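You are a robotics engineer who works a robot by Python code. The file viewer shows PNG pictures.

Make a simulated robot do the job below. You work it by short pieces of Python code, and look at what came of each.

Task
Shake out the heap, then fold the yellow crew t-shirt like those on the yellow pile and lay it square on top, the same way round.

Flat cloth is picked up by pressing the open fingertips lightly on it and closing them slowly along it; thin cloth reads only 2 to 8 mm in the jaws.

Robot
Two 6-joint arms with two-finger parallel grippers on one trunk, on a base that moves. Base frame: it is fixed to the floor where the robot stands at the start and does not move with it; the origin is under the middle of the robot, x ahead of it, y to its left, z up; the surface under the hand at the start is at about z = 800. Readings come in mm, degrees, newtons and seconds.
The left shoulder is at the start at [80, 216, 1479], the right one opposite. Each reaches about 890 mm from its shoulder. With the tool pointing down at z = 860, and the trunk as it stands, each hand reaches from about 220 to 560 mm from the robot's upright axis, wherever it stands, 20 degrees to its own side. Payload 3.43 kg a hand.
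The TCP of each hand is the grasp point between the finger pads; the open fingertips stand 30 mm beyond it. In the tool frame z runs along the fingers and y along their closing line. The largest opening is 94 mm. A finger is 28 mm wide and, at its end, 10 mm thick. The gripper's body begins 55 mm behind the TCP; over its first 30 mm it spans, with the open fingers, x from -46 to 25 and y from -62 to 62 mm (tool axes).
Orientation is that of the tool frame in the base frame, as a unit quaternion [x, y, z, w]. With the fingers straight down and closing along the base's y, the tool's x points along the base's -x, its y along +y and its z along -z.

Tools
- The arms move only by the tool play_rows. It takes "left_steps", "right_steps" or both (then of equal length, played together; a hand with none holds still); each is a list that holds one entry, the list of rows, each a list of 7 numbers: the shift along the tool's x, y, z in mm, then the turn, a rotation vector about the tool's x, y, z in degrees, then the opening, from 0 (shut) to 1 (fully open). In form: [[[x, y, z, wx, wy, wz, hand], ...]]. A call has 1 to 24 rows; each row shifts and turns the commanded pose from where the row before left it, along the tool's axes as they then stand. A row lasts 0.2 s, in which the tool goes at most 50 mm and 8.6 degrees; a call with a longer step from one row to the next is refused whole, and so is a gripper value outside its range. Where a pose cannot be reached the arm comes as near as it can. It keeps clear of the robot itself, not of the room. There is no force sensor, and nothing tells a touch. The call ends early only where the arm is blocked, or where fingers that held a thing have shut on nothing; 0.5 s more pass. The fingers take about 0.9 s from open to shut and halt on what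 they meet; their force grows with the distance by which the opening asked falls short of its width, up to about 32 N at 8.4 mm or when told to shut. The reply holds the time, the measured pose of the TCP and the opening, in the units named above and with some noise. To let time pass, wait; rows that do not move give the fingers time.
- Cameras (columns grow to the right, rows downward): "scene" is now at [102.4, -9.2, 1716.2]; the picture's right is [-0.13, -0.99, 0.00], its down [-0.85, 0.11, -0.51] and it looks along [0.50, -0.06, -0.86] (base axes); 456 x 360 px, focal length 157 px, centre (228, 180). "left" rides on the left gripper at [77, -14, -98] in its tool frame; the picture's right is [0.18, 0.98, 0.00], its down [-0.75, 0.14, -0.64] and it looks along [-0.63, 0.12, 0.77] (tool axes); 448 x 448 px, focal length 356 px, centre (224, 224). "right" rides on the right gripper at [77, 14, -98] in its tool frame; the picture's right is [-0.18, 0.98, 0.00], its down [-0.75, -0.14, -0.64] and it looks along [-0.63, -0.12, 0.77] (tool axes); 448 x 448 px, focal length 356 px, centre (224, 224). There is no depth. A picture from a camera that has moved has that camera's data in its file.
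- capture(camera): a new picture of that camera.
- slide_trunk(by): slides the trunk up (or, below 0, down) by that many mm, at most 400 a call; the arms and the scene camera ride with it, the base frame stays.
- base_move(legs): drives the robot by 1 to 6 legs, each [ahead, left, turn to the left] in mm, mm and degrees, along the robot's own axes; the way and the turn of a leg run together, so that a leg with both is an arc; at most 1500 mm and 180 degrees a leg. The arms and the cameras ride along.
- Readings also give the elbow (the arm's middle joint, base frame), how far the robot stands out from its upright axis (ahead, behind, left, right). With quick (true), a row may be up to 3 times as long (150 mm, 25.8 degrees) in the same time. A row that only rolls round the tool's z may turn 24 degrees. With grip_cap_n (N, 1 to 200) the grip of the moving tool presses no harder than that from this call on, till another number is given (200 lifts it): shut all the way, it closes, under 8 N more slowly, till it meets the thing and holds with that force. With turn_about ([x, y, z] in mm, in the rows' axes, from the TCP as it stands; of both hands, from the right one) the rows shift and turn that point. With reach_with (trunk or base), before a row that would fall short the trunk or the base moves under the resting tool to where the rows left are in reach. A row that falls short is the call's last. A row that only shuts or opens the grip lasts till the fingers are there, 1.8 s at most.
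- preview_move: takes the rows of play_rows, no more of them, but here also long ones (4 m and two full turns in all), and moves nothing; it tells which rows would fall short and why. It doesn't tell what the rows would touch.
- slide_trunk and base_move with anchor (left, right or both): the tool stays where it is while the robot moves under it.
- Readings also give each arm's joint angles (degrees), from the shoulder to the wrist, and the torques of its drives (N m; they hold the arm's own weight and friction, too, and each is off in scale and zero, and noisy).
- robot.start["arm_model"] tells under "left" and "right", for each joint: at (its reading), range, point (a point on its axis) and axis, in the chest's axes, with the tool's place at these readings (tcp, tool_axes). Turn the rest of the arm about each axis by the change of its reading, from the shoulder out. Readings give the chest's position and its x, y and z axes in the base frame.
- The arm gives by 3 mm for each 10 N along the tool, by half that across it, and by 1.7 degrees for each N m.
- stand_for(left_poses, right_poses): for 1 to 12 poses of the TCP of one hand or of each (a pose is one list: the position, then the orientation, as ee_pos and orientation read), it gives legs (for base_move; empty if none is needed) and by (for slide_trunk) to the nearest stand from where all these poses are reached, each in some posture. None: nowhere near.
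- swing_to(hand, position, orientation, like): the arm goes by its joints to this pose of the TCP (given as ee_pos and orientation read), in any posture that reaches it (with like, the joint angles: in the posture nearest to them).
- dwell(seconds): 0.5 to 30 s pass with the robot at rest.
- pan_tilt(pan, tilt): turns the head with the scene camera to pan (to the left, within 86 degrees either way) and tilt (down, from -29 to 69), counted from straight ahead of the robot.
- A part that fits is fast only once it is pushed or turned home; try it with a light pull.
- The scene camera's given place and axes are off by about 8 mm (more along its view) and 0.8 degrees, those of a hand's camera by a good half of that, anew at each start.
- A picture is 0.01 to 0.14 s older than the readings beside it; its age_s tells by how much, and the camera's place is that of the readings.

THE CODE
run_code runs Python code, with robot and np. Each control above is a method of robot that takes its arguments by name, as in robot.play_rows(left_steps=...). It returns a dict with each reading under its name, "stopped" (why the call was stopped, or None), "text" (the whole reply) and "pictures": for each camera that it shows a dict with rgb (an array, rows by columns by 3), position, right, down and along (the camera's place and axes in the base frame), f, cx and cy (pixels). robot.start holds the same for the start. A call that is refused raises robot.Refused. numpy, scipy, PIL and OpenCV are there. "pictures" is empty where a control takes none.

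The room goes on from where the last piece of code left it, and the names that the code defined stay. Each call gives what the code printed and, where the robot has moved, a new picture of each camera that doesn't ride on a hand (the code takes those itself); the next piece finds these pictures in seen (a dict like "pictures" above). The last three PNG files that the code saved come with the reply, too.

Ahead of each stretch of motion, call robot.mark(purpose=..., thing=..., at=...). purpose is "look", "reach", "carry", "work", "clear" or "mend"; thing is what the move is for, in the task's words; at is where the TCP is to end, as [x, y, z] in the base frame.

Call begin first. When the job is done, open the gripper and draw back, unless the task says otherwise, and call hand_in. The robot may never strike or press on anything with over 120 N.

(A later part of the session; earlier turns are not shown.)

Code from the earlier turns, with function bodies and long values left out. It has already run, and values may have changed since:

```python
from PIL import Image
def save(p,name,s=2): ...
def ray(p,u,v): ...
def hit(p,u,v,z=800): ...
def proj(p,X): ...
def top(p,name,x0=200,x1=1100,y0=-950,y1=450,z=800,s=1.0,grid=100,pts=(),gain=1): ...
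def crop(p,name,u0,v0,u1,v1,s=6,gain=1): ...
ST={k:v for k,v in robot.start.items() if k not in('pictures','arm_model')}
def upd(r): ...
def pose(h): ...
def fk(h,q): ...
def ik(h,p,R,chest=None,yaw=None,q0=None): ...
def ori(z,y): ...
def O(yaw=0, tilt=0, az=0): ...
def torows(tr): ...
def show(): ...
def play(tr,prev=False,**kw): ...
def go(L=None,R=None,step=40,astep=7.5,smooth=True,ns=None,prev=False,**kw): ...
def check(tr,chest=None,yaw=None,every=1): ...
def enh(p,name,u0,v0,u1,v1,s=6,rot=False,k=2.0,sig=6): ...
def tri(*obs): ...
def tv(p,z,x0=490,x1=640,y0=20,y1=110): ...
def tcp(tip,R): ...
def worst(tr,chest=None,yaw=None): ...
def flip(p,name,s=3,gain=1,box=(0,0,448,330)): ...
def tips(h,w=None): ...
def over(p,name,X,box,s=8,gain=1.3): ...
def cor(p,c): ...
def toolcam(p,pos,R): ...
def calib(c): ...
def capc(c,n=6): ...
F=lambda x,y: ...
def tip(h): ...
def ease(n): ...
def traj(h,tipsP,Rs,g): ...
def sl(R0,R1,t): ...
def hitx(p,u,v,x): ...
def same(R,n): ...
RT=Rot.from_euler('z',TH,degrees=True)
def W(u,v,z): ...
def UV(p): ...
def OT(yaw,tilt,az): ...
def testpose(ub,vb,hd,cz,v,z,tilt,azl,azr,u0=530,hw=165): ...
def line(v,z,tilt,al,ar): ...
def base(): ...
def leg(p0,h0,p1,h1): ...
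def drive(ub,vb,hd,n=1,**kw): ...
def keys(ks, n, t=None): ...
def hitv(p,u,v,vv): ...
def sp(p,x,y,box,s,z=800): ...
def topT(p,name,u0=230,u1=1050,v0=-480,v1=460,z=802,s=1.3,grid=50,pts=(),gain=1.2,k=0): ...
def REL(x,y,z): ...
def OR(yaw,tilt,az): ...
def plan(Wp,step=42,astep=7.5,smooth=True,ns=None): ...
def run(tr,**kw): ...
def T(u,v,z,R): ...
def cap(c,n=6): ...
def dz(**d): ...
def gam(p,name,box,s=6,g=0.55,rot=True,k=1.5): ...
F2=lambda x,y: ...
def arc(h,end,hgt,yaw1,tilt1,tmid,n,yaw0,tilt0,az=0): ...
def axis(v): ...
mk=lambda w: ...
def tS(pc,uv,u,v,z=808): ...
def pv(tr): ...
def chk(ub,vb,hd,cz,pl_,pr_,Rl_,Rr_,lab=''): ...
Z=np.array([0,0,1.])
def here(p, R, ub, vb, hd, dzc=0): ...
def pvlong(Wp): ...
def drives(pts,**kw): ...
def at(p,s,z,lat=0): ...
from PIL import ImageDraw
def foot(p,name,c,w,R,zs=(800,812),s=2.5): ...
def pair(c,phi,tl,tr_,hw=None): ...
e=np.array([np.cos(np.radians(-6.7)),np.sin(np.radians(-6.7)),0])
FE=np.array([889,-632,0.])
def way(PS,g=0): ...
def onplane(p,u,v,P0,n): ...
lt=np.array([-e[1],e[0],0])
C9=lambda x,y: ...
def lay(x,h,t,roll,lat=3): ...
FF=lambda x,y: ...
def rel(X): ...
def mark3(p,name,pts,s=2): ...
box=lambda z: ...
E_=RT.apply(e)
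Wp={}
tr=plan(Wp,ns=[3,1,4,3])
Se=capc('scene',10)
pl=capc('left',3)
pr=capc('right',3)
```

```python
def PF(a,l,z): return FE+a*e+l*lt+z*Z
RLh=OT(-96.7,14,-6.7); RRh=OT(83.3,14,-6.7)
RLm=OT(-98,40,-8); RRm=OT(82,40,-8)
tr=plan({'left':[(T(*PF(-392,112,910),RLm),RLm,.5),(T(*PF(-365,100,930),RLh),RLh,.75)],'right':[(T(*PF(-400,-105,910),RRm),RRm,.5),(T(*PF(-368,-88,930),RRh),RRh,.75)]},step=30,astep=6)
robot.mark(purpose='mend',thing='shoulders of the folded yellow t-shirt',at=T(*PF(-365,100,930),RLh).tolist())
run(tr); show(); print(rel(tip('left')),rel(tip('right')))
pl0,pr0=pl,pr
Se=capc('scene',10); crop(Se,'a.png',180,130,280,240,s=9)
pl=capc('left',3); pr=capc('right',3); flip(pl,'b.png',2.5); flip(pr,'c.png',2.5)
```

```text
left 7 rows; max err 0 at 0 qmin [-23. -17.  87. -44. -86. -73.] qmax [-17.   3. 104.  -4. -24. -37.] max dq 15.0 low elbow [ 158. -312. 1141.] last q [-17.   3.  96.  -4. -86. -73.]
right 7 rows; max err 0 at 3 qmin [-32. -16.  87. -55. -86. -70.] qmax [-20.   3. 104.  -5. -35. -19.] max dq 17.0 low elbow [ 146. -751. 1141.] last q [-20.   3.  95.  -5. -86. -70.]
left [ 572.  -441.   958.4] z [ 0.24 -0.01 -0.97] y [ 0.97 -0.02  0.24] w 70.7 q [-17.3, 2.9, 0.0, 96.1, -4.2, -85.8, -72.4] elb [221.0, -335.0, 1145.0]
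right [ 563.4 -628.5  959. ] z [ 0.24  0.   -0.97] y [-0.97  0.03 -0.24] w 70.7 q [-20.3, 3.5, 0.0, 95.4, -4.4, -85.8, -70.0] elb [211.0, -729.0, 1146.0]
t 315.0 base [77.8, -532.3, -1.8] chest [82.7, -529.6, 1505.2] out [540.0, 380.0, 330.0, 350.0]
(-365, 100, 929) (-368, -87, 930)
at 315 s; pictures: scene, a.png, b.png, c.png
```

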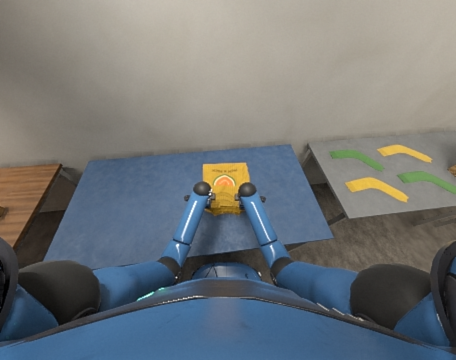

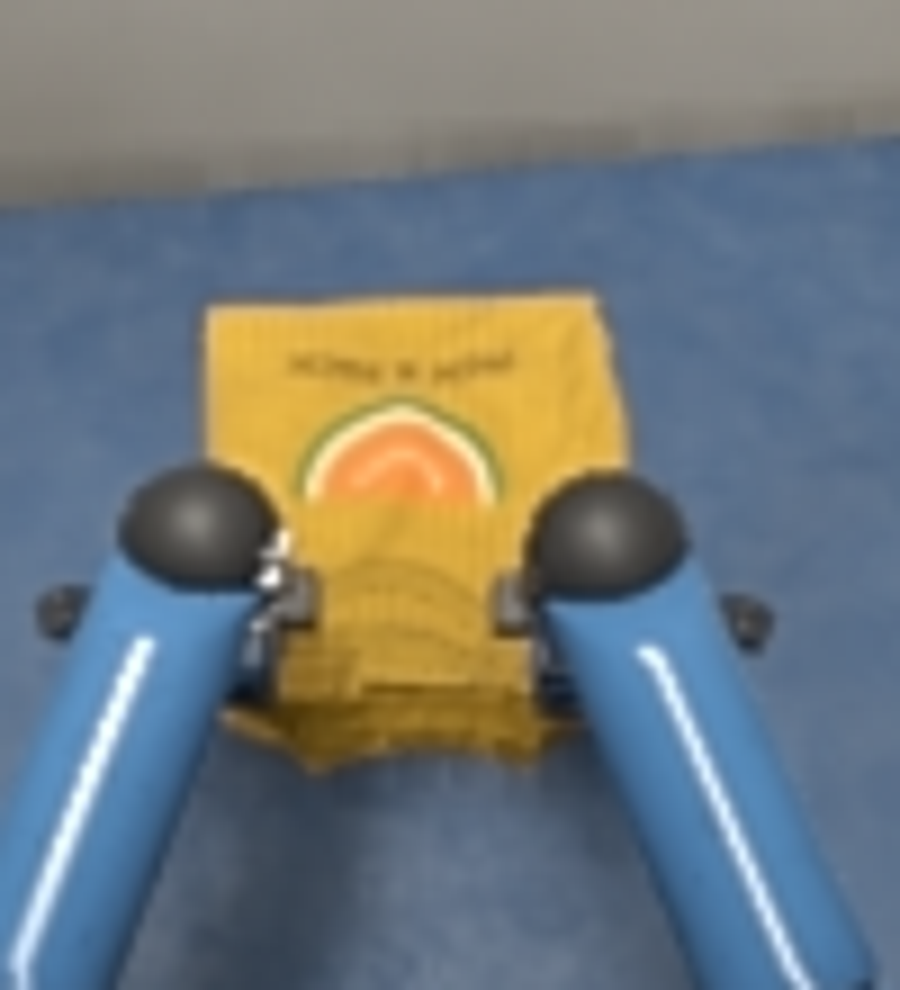

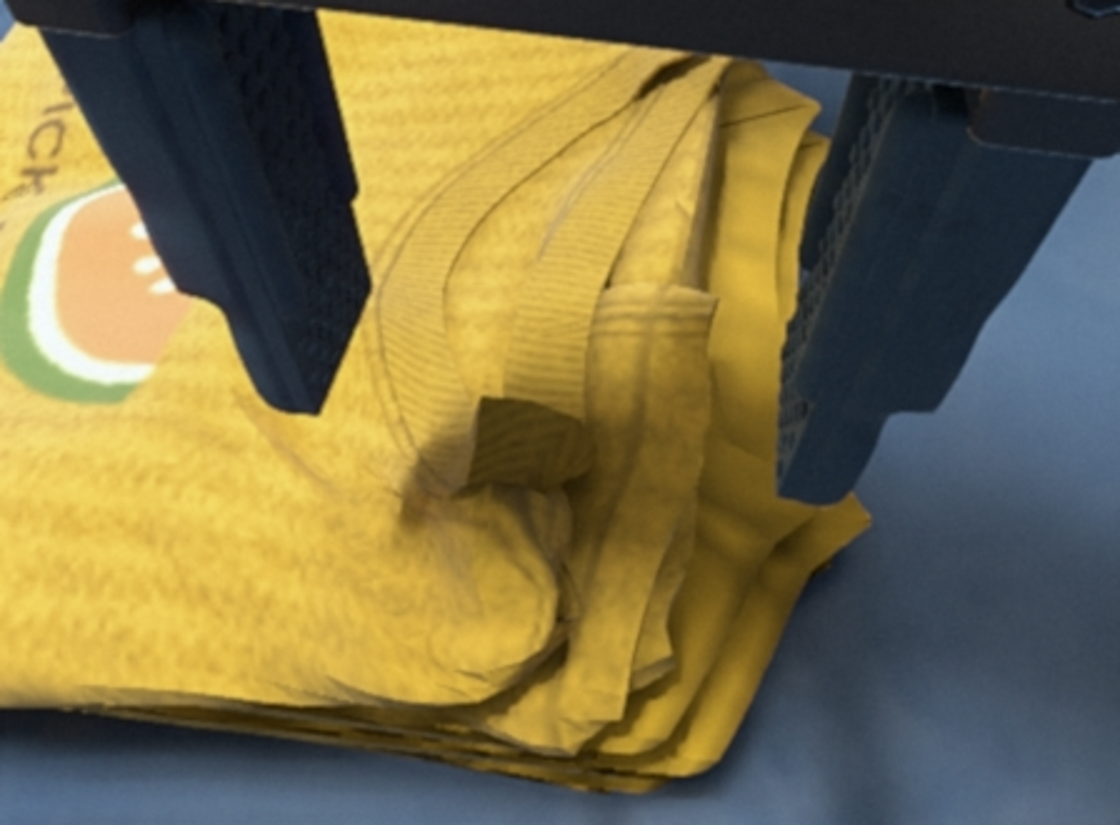

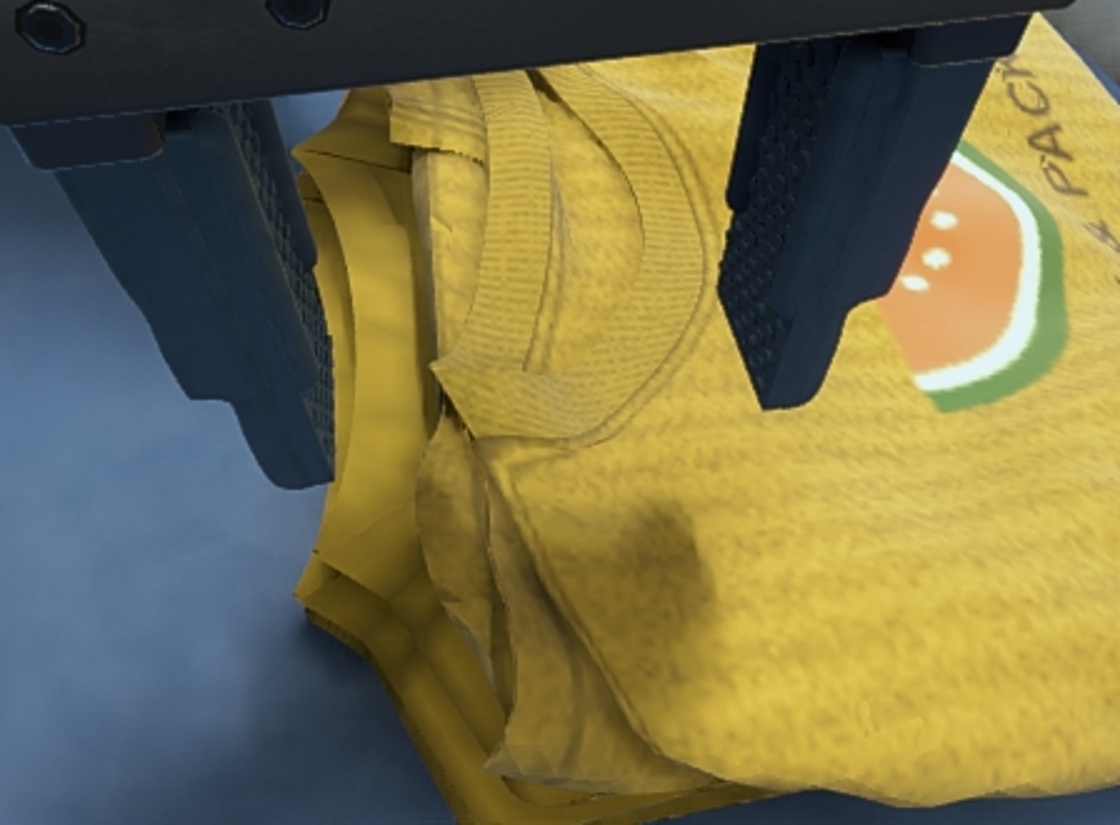

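```python
def tLR(a_,b_): X,err=tri((pl,*F2(*a_)),(pr,*F2(*b_))); return rel(X),np.round(err[0],1)
for nm,a_,b_ in (('pile tip R',(820,103),(314,553)),('pile tip L',(783,540),(292,152)),('my tip R',(728,57),(430,367)),('flap corner',(718,297),(392,143)),('flap x collar',(598,290),(484,162)),('seed1',(140,233),(915,284)),('seed2',(148,265),(936,258)),('seed3',(162,286),(945,220))):
    print(nm,tLR(a_,b_))
for nm,xy in dict(curltop=(480,397),curl2=(466,487),curl3=(592,450),shoulder=(555,610),sh2=(500,690),hemcorner=(620,718),hem2=(700,480),neckin=(445,290),side=(300,700),side2=(50,705)).items():
    print(nm,[rel(hit(pl,*F2(*xy),z)) for z in (850,865,880)])
for nm,xy in dict(tip=(430,367),seam=(478,440),sh=(560,610),corner=(660,750),hemcorner=(484,768),hem=(418,520),side=(920,805),backneck=(488,200),neckin=(644,240)).items():
    print(nm,[rel(hit(pr,*F2(*xy),z)) for z in (850,865,880)])
enh(pl,'b.png',170,10,310,200,s=6,rot=True,k=1.8); enh(pr,'c.png',170,10,310,210,s=6,rot=True,k=1.8)
```

```text
pile tip R ((-404, -78, 844), np.float64(1.5))
pile tip L ((-402, 78, 832), np.float64(5.7))
my tip R ((-378, -53, 884), np.float64(0.4))
flap corner ((-381, 35, 875), np.float64(0.7))
flap x collar ((-351, 32, 873), np.float64(1.1))
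seed1 ((-189, 3, 861), np.float64(9.9))
seed2 ((-185, 10, 859), np.float64(0.8))
seed3 ((-190, 18, 864), np.float64(7.5))
curltop [(-315, 52, 850), (-322, 61, 865), (-329, 71, 880)]
curl2 [(-318, 79, 850), (-325, 87, 865), (-332, 94, 880)]
curl3 [(-350, 66, 850), (-354, 75, 865), (-359, 83, 880)]
shoulder [(-348, 108, 850), (-353, 113, 865), (-357, 119, 880)]
sh2 [(-339, 126, 850), (-345, 130, 865), (-350, 134, 880)]
hemcorner [(-366, 128, 850), (-370, 132, 865), (-373, 136, 880)]
hem2 [(-378, 73, 850), (-380, 81, 865), (-383, 89, 880)]
neckin [(-293, 12, 850), (-301, 25, 865), (-310, 38, 880)]
side [(-293, 134, 850), (-302, 138, 865), (-311, 141, 880)]
side2 [(-229, 144, 850), (-242, 146, 865), (-256, 149, 880)]
tip [(-371, -29, 850), (-374, -40, 865), (-377, -50, 880)]
seam [(-360, -53, 850), (-364, -61, 865), (-368, -70, 880)]
sh [(-347, -99, 850), (-351, -104, 865), (-356, -110, 880)]
corner [(-330, -131, 850), (-336, -134, 865), (-342, -137, 880)]
hemcorner [(-369, -129, 850), (-372, -133, 865), (-375, -136, 880)]
hem [(-378, -74, 850), (-380, -81, 865), (-383, -88, 880)]
side [(-272, -150, 850), (-282, -151, 865), (-292, -153, 880)]
backneck [(-346, 38, 850), (-350, 23, 865), (-355, 7, 880)]
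neckin [(-293, 22, 850), (-302, 8, 865), (-311, -6, 880)]
at 315 s; pictures: b.png, c.png
```

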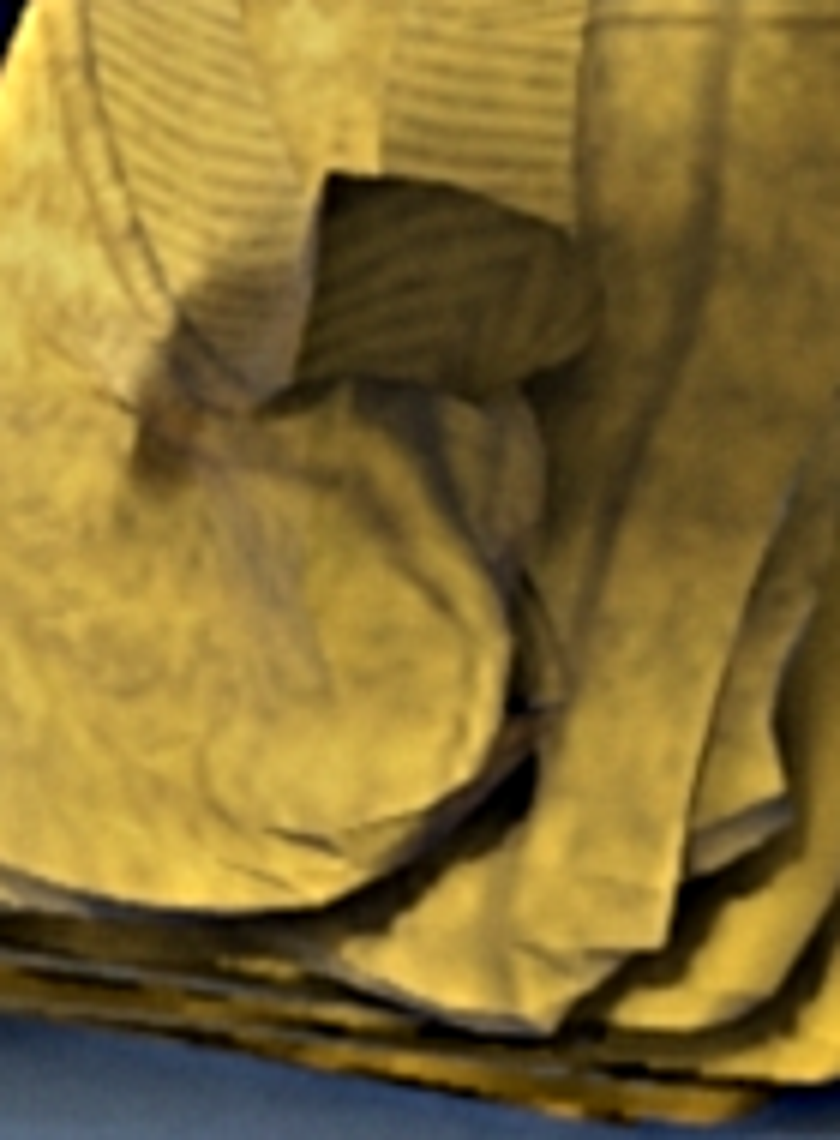

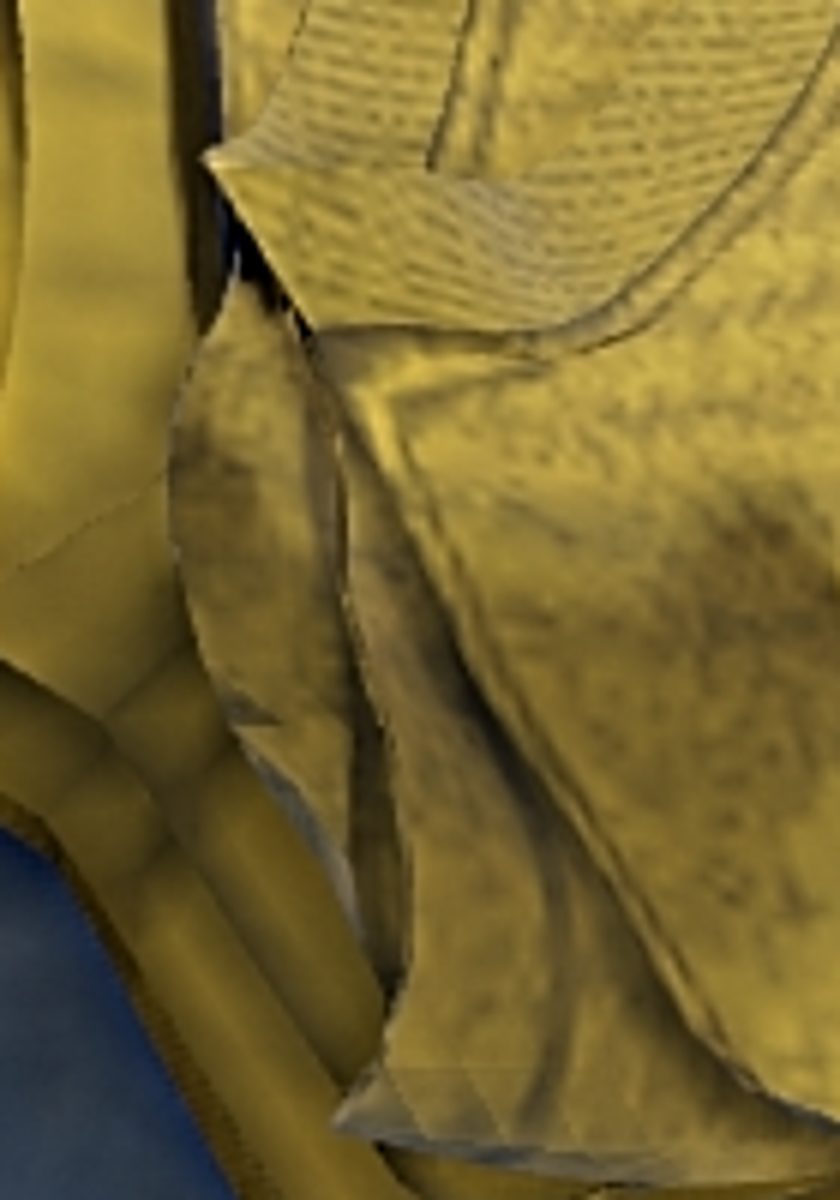

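```python
for nm,p0_,p1_,a_,b_ in (('R hem corner',pr0,pr,(466,690),(484,768)),('R shoulder corner',pr0,pr,(556,724),(660,750)),('R rind tip',pr0,pr,(618,580),(940,412)),('L hem corner',pl0,pl,(445,686),(620,718)),('L hem corner2',pl0,pl,(482,615),(675,665)),('L rind tip',pl0,pl,(186,643),(128,398)),('L flapcorner',pl0,pl,(487,331),(718,297))):
    X,err=tri((p0_,*FF(*a_)),(p1_,*F2(*b_))); print(nm,rel(X),np.round(err,1))
def ray(pc,uv,other,name,zs,s=2.5,full=False):
    im=Image.fromarray(np.clip(other['rgb'].astype(float),0,255).astype(np.uint8)).resize((int(448*s),int(448*s)),Image.BICUBIC).rotate(180); d=ImageDraw.Draw(im)
    for xy,col in uv:
        for z in zs:
            u,v=proj(other,hit(pc,*F2(*xy),z)); x,y=(448-u)*s,(448-v)*s; d.ellipse((x-3,y-3,x+3,y+3),outline=col); d.text((x+4,y),str(z),fill=col)
    im.crop((200,330,900,1120)).save(name)
ray(pl,[((480,397),'red'),((466,487),'cyan'),((555,610),'white')],pl0,'b.png',(860,870,880,890,900))
ray(pr,[((560,610),'red'),((478,440),'cyan')],pr0,'c.png',(850,860,870,880,890))
```

```text
R hem corner (-373, -133, 868) [0.1 0.1]
R shoulder corner (-339, -136, 872) [0.9 0.9]
R rind tip (-234, -64, 874) [1.2 1.2]
L hem corner (-369, 134, 867) [1.4 1.4]
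L hem corner2 (-379, 122, 867) [0.8 0.8]
L rind tip (-244, 89, 893) [4.8 4.8]
L flapcorner (-381, 41, 879) [2. 2.]
Traceback (most recent call last):
  File "code116", line 9, in <module>
    ray(pl,[((480,397),'red'),((466,487),'cyan'),((555,610),'white')],pl0,'b.png',(860,870,880,890,900))
    ~~~^^^^^^^^^^^^^^^^^^^^^^^^^^^^^^^^^^^^^^^^^^^^^^^^^^^^^^^^^^^^^^^^^^^^^^^^^^^^^^^^^^^^^^^^^^^^^^^^^
  File "code116", line 7, in ray
    u,v=proj(other,hit(pc,*F2(*xy),z)); x,y=(448-u)*s,(448-v)*s; d.ellipse((x-3,y-3,x+3,y+3),outline=col); d.text((x+4,y),str(z),fill=col)
                   ~~~^^^^^^^^^^^^^^^
  File "code2", line 7, in hit
    d=ray(p,u,v); return p['position']+d*(z-p['position'][2])/d[2]
TypeError: ray() missing 2 required positional arguments: 'name' and 'zs'
at 315 s; pictures: none, as the robot has not moved
```

```python
def ray(p,u,v):
    d=np.array(p['along'])+(u-p['cx'])/p['f']*np.array(p['right'])+(v-p['cy'])/p['f']*np.array(p['down']); return d/np.linalg.norm(d)
print(tLR((728,57),(430,367)))
def epi(pc,uv,other,name,zs,s=2.5):
    im=Image.fromarray(np.clip(other['rgb'].astype(float),0,255).astype(np.uint8)).resize((int(448*s),int(448*s)),Image.BICUBIC).rotate(180); d=ImageDraw.Draw(im)
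    for xy,col in uv:
        for z in zs:
            u,v=proj(other,hit(pc,*F2(*xy),z)); x,y=(448-u)*s,(448-v)*s; d.ellipse((x-3,y-3,x+3,y+3),outline=col); d.text((x+4,y),str(z),fill=col)
    im.crop((250,450,850,1050)).resize((1050,1050),Image.BICUBIC).save(name)
epi(pl,[((480,397),'red'),((466,487),'cyan'),((555,610),'white')],pl0,'b.png',(860,870,880,890,900))
epi(pr,[((560,610),'red'),((478,440),'cyan')],pr0,'c.png',(850,860,870,880,890))
```

```text
((-378, -53, 884), np.float64(0.4))
at 315 s; pictures: b.png, c.png
```

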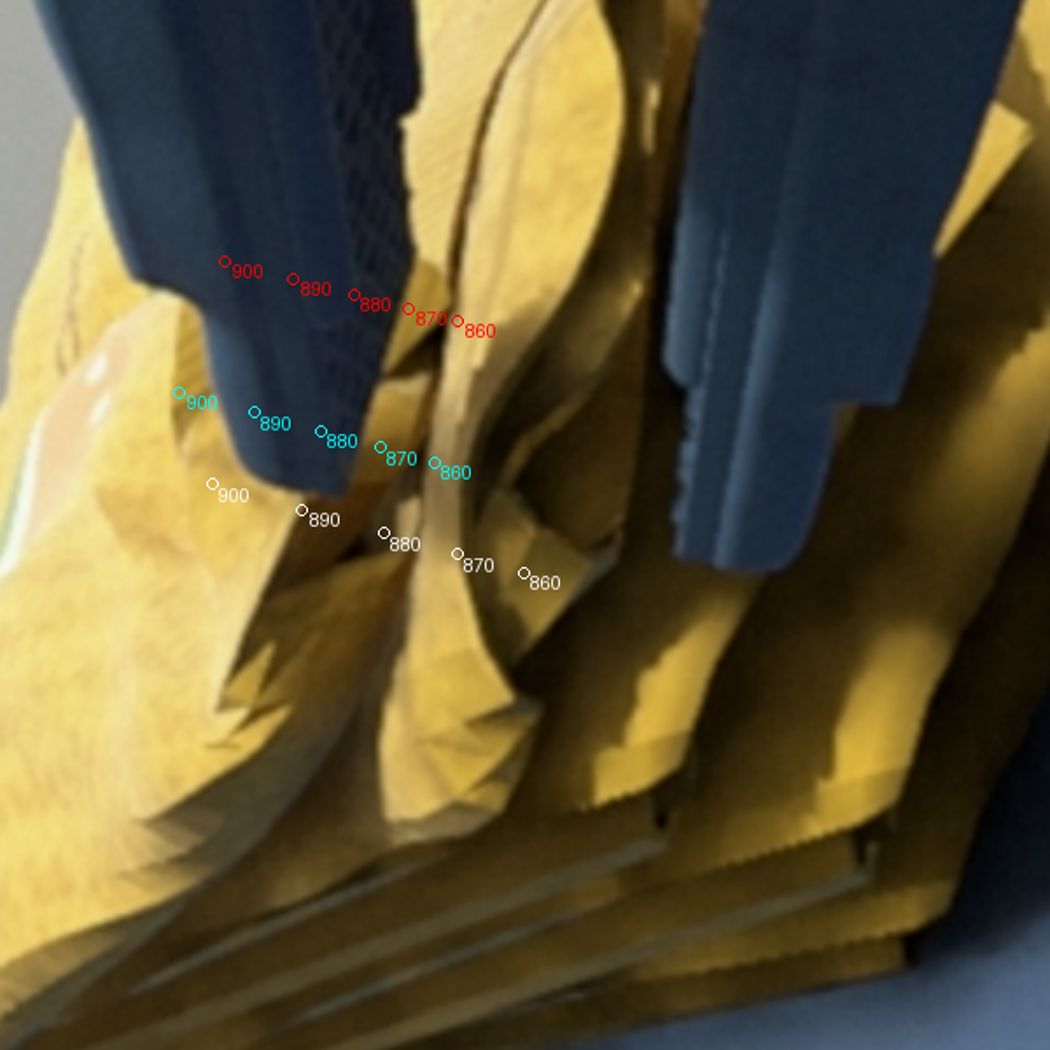

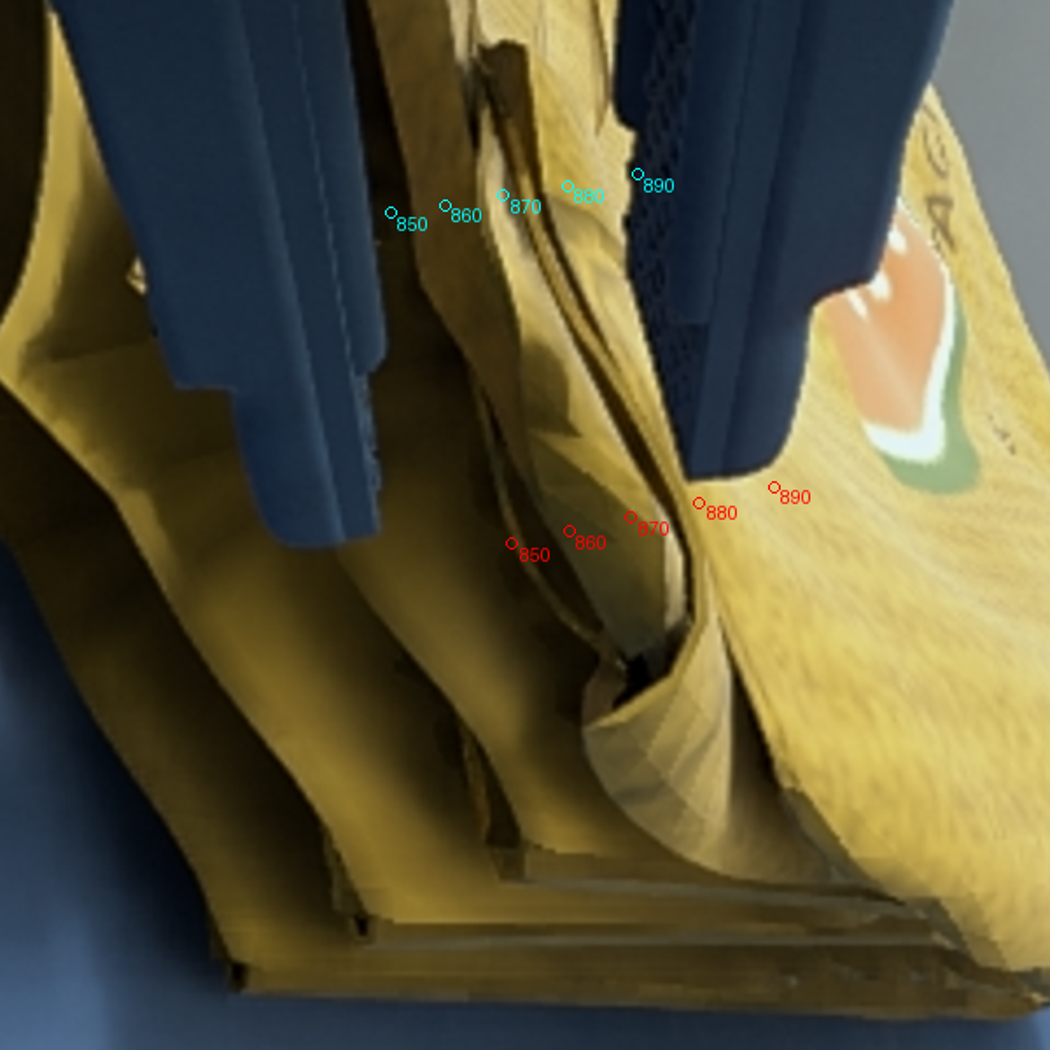

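```python
def dirv(az): return np.array([np.cos(np.radians(az)),np.sin(np.radians(az)),0])
azl,azr=-11.7,8.3
RLq=OT(azl-90,8,azl); RRq=OT(azr+90,8,azr)
cl=PF(-364,102,865)+22*dirv(azl); cr=PF(-358,-108,861)+18*dirv(azr)
tr=plan({'left':[(T(*(cl+45*Z),RLq),RLq,.47),(T(*cl,RLq),RLq,.47)],'right':[(T(*(cr+45*Z),RRq),RRq,.385),(T(*cr,RRq),RRq,.385)]},ns=[4,4])
robot.mark(purpose='mend',thing='shoulders of the folded yellow t-shirt',at=T(*cl,RLq).tolist())
run(tr); show(); print(rel(tip('left')),rel(tip('right')))
pl1,pr1=pl,pr
pl=capc('left',3); pr=capc('right',3); flip(pl,'b.png',2.5); flip(pr,'c.png',2.5)
```

```text
left 8 rows; max err 0 at 8 qmin [-17.   3.  75.  -4. -87. -80.] qmax [-15.  11.  96.  -1. -78. -72.] max dq 3.0 low elbow [ 221. -335. 1145.] last q [-15.  11.  75.  -1. -78. -80.]
right 8 rows; max err 0 at 1 qmin [-20.   3.  74.  -4. -86. -90.] qmax [-15.  11.  95.   0. -77. -70.] max dq 6.0 low elbow [ 212. -729. 1146.] last q [-15.  11.  74.   0. -77. -90.]
right off by [-1.2 -0.1  6.3] time: 317.0
left_ee_pos: [596.7, -441.8, 897.3]
left_orientation: [0.746, 0.661, 0.049, 0.054]
left_gripper_width: 44.4
left_joint angles: [-15.1, 10.7, 0.0, 75.6, -1.6, -78.2, -79.8]
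left_joint torques: [0.25, 9.75, -0.01, 6.35, 0.01, -0.09, 0.02]
left_elbow: [268.0, -347.0, 1156.0]
right_ee_pos: [
left [ 596.7 -441.8  897.3] z [ 0.14 -0.02 -0.99] y [ 0.98 -0.12  0.15] w 44.4 q [-15.1, 10.7, 0.0, 75.6, -1.6, -78.2, -79.8] elb [268.0, -347.0, 1156.0]
right [ 591.9 -646.4  897. ] z [ 0.14  0.03 -0.99] y [-0.96 -0.23 -0.14] w 35.5 q [-15.0, 11.3, 0.0, 74.7, -0.4, -78.1, -90.5] elb [260.0, -723.0, 1158.0]
t 317.0 base [77.6, -532.4, -1.8] chest [78.9, -529.4, 1505.5] out [560.0, 380.0, 330.0, 350.0]
(-343, 100, 868) (-342, -104, 867)
at 317 s; pictures: scene, b.png, c.png
```

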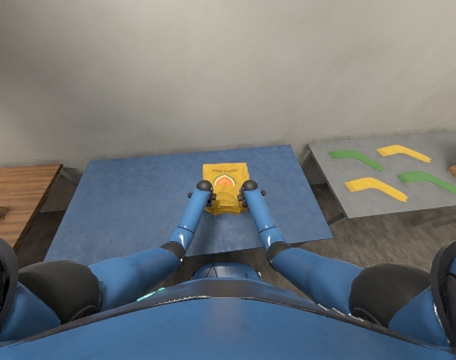

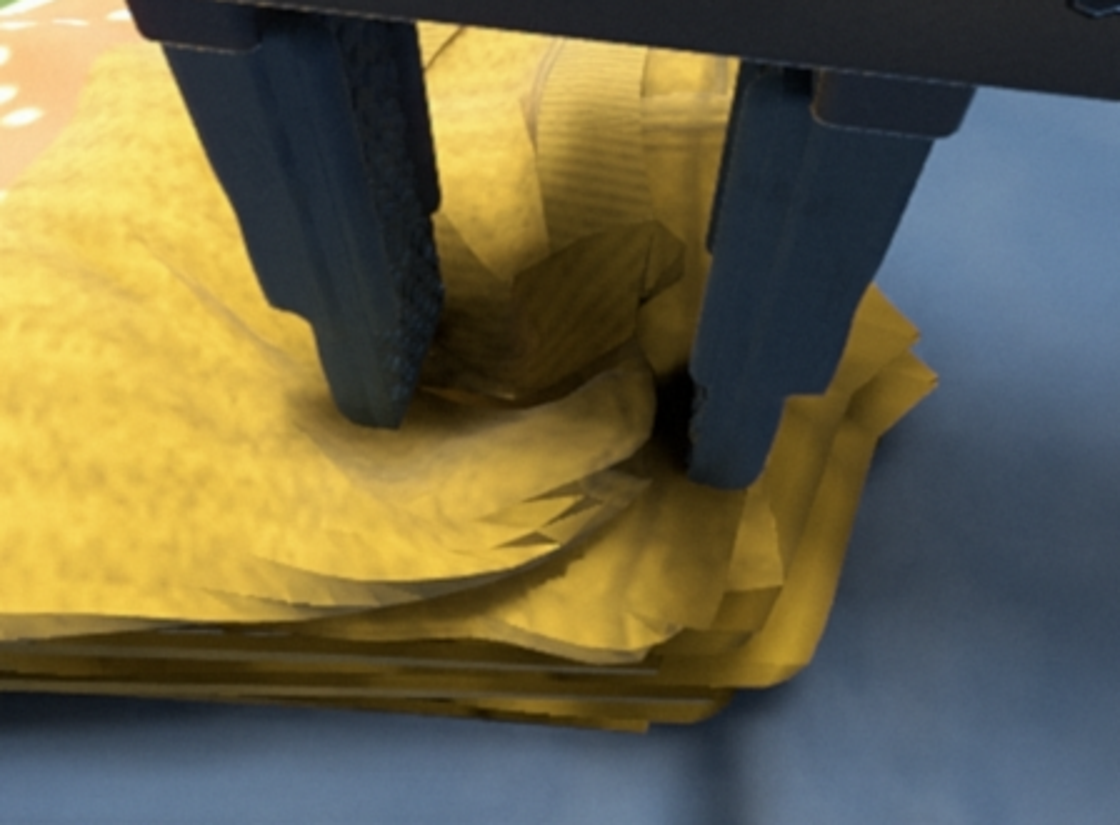

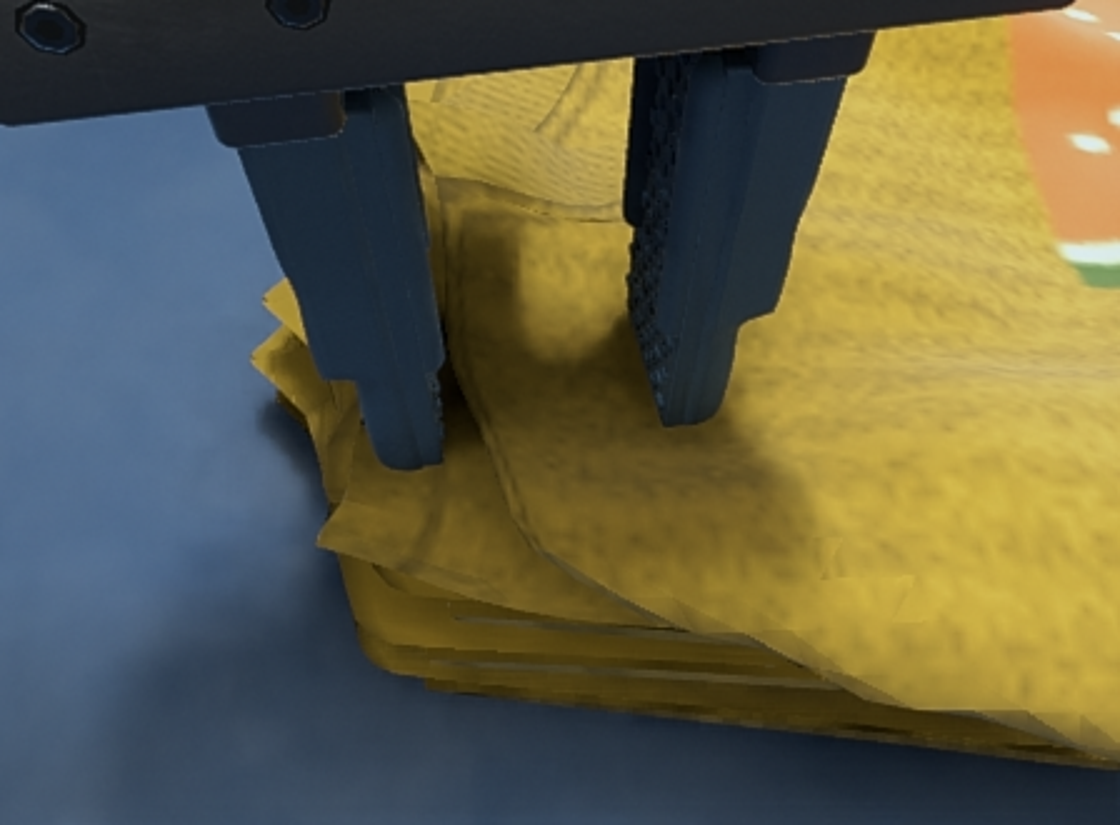

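```python
pL=pose('left')[0]; pR=pose('right')[0]; dl=RT.apply(dirv(azl)); dr=RT.apply(dirv(azr))
tr=plan({'left':[(pL+2*Z,None,.47),(pL+5*Z-18*dl,None,0),(None,None,0)],'right':[(pR+5.3*Z,None,.385),(pR+8*Z-15*dr,None,0),(None,None,0)]},ns=[1,7,1],smooth=False)
robot.mark(purpose='mend',thing='shoulders of the folded yellow t-shirt',at=(pL+2*Z-18*dl).tolist())
play(tr); show(); print(rel(tip('left')),rel(tip('right')))
Se=capc('scene',10); crop(Se,'a.png',180,130,280,240,s=9)
pl=capc('left',3); pr=capc('right',3); flip(pl,'b.png',2.5); flip(pr,'c.png',2.5)
```

```text
right off by [ 0.6 -0.2 -5.8] time: 319.0
left_ee_pos: [580.4, -440.1, 901.2]
left_orientation: [0.746, 0.661, 0.049, 0.055]
left_gripper_width: 7.5
left_joint angles: [-15.6, 7.4, 0.0, 80.9, -1.6, -79.9, -79.3]
left_joint torques: [0.2, 8.05, 0.0, 6.28, -0.05, -0.49, -0.03]
left_elbow: [248.0, -342.0, 1151.0]
right_ee_pos: [577
left [ 580.4 -440.1  901.2] z [ 0.15 -0.02 -0.99] y [ 0.98 -0.12  0.15] w 7.5 q [-15.6, 7.4, 0.0, 80.9, -1.6, -79.9, -79.3] elb [248.0, -342.0, 1151.0]
right [ 577.9 -650.1  899.2] z [ 0.14  0.03 -0.99] y [-0.96 -0.23 -0.14] w 2.6 q [-15.0, 8.4, 0.0, 79.4, -0.3, -79.6, -90.1] elb [242.0, -727.0, 1152.0]
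t 319.0 base [77.7, -532.3, -1.8] chest [82.4, -529.6, 1505.2] out [540.0, 380.0, 330.0, 350.0]
(-359, 101, 872) (-356, -108, 869)
at 319 s; pictures: scene, a.png, b.png, c.png
```

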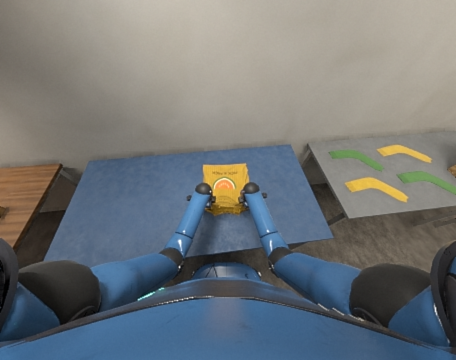

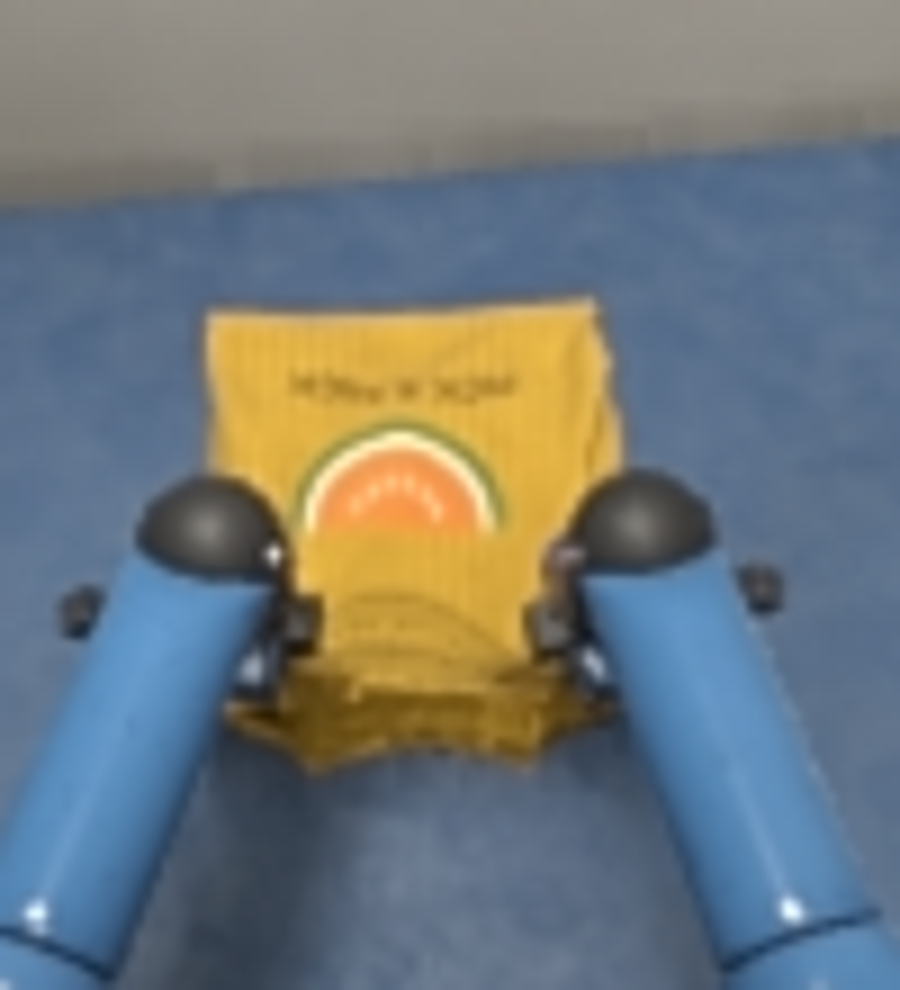

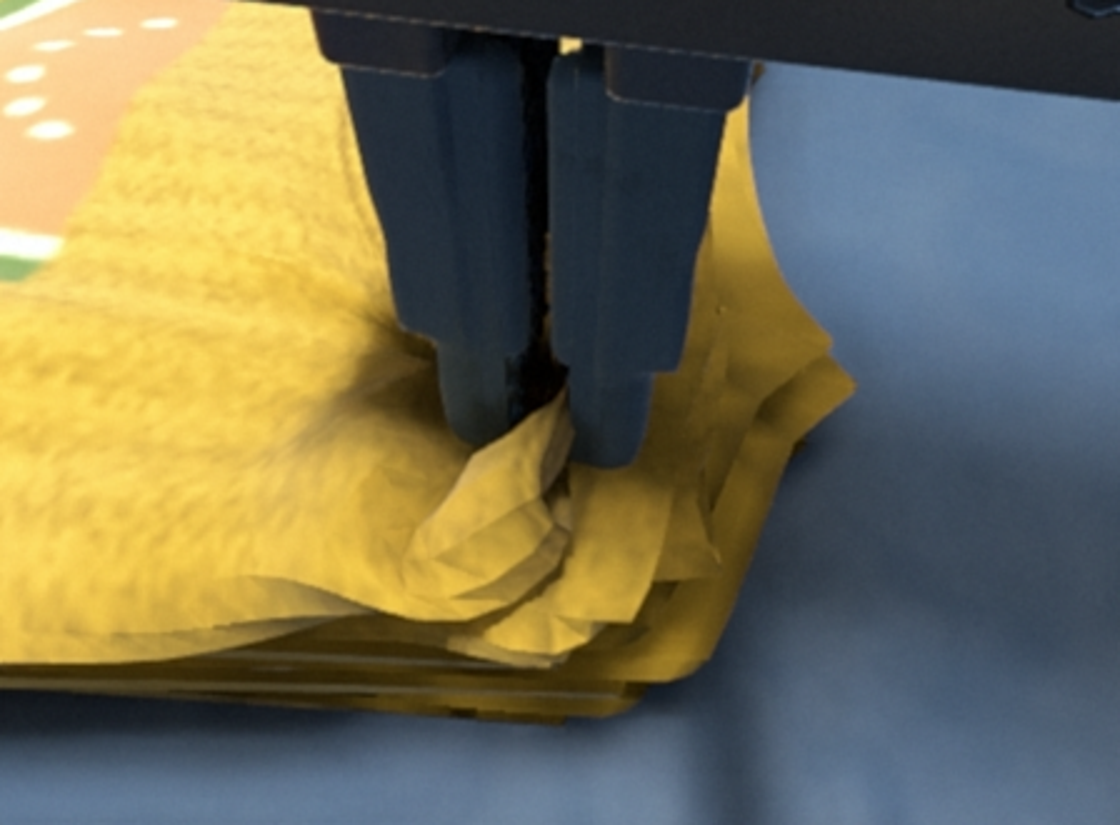

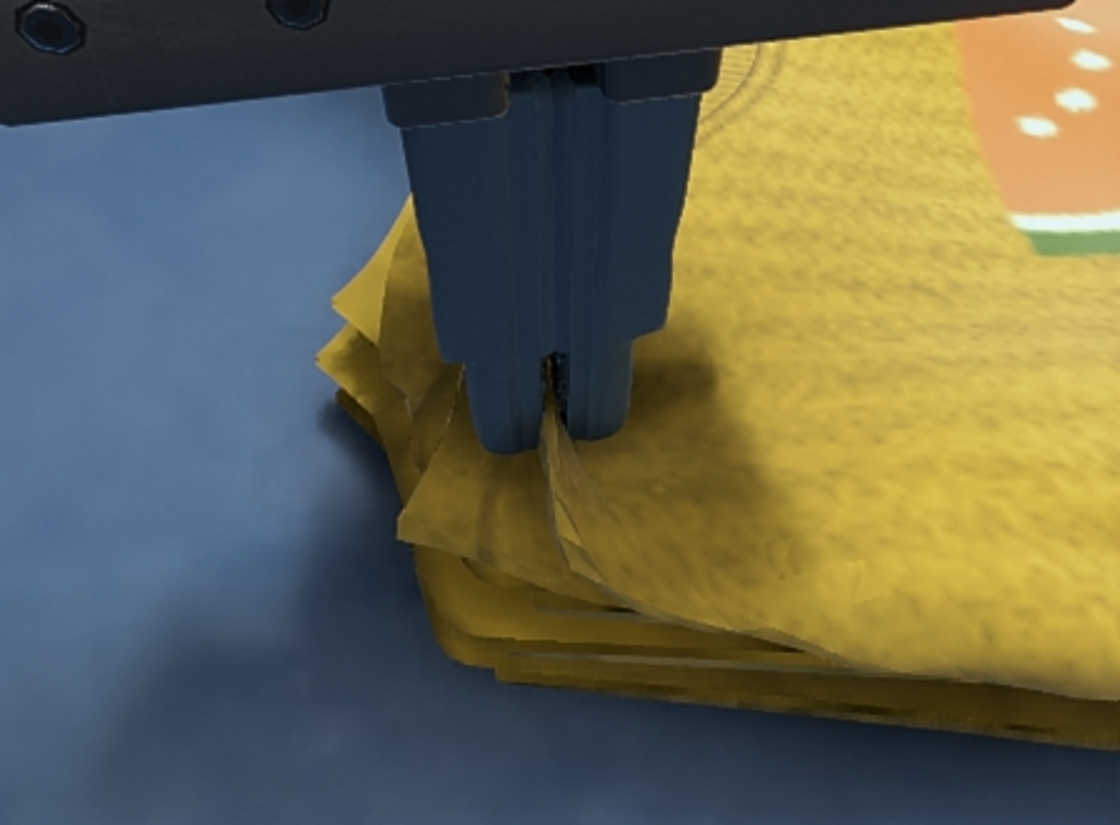

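```python
RLr=OT(-96.7,50,-6.7); RRr=OT(87,50,-3)
RLs=OT(-99,25,-9); RRs=OT(93,25,3)
tl_=PF(-368,105,881); tr_=PF(-365,-108,879)
W1={'left':[(T(*PF(-362,102,880),RLs),RLs,0),(T(*tl_,RLr),RLr,0)],'right':[(T(*PF(-359,-108,878),RRs),RRs,0),(T(*tr_,RRr),RRr,0)]}
robot.mark(purpose='mend',thing='shoulders of the folded yellow t-shirt',at=T(*tl_,RLr).tolist())
run(plan(W1,ns=[3,4])); show(); print(rel(tip('left')),rel(tip('right')))
Wp={}
for h in('left','right'):
    p,R=pose(h); y=R.apply([0,1,0]); y=y*np.sign(y[2]); z=R.apply([0,0,1])
    p1=p+11*y
    Wp[h]=[(p1,R,.3),(p1-20*E_+3*Z,R,.3),(p1-62*E_+8*Z,R,.3)]
robot.mark(purpose='clear',thing='folded yellow t-shirt',at=Wp['left'][-1][0].tolist())
run(plan(Wp,ns=[3,2,3])); show(); print(rel(tip('left')),rel(tip('right')))
Se=capc('scene',10); crop(Se,'a.png',180,130,280,240,s=9)
pl=capc('left',3); pr=capc('right',3); mark3(pl,'b.png',[]); mark3(pr,'c.png',[])
```

```text
left 7 rows; max err 0 at 5 qmin [-25. -13.  81. -35. -80. -79.] qmax [-16.   7.  92.  -2. -34. -43.] max dq 12.0 low elbow [ 167. -316. 1141.] last q [-25. -13.  89. -35. -34. -43.]
right 7 rows; max err 0 at 4 qmin [-23. -13.  79. -29. -80. -90.] qmax [-15.   8.  92.  -0. -31. -51.] max dq 13.0 low elbow [ 154. -748. 1141.] last q [-23. -13.  89. -29. -31. -51.]
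left [ 551.8 -435.2  899.1] z [ 0.76 -0.02 -0.65] y [ 0.64 -0.02  0.76] w 6.6 q [-24.9, -13.1, 0.0, 89.1, -35.2, -34.3, -43.0] elb [128.0, -296.0, 1144.0]
right [ 549.9 -650.1  898. ] z [ 0.76  0.03 -0.65] y [-0.65 -0.02 -0.76] w 2.6 q [-23.0, -12.6, 0.0, 88.6, -29.1, -31.0, -51.9] elb [115.0, -763.0, 1144.0]
t 321.0 base [77.6, -532.3, -1.8] chest [82.0, -529.6, 1505.2] out [500.0, 380.0, 330.0, 350.0]
(-369, 105, 880) (-365, -108, 879)
left 8 rows; max err 0 at 1 qmin [-31. -21.  89. -40. -39. -46.] qmax [-24. -12.  98. -33. -34. -36.] max dq 3.0 low elbow [ 131. -298. 1143.] last q [-31. -21.  98. -40. -39. -36.]
right 8 rows; max err 0 at 2 qmin [-29. -21.  89. -34. -35. -54.] qmax [-22. -12.  98. -27. -31. -44.] max dq 3.0 low elbow [ 118. -761. 1143.] last q [-29. -21.  98. -34. -35. -44.]
left [ 497.3 -433.8  916.3] z [ 0.76 -0.02 -0.64] y [ 0.64 -0.02  0.76] w 27.7 q [-31.4, -21.2, 0.0, 98.6, -39.5, -39.1, -35.9] elb [88.0, -264.0, 1154.0]
right [ 494.2 -648.   914.5] z [ 0.77  0.03 -0.64] y [-0.64 -0.02 -0.77] w 28.6 q [-29.3, -21.1, 0.0, 98.0, -35.3, -34.9, -43.1] elb [70.0, -792.0, 1154.0]
t 323.3 base [77.6, -532.3, -1.8] chest [82.0, -529.7, 1505.2] out [460.0, 380.0, 340.0, 350.0]
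(-424, 105, 897) (-420, -108, 895)
at 323 s; pictures: scene, a.png, b.png, c.png
```

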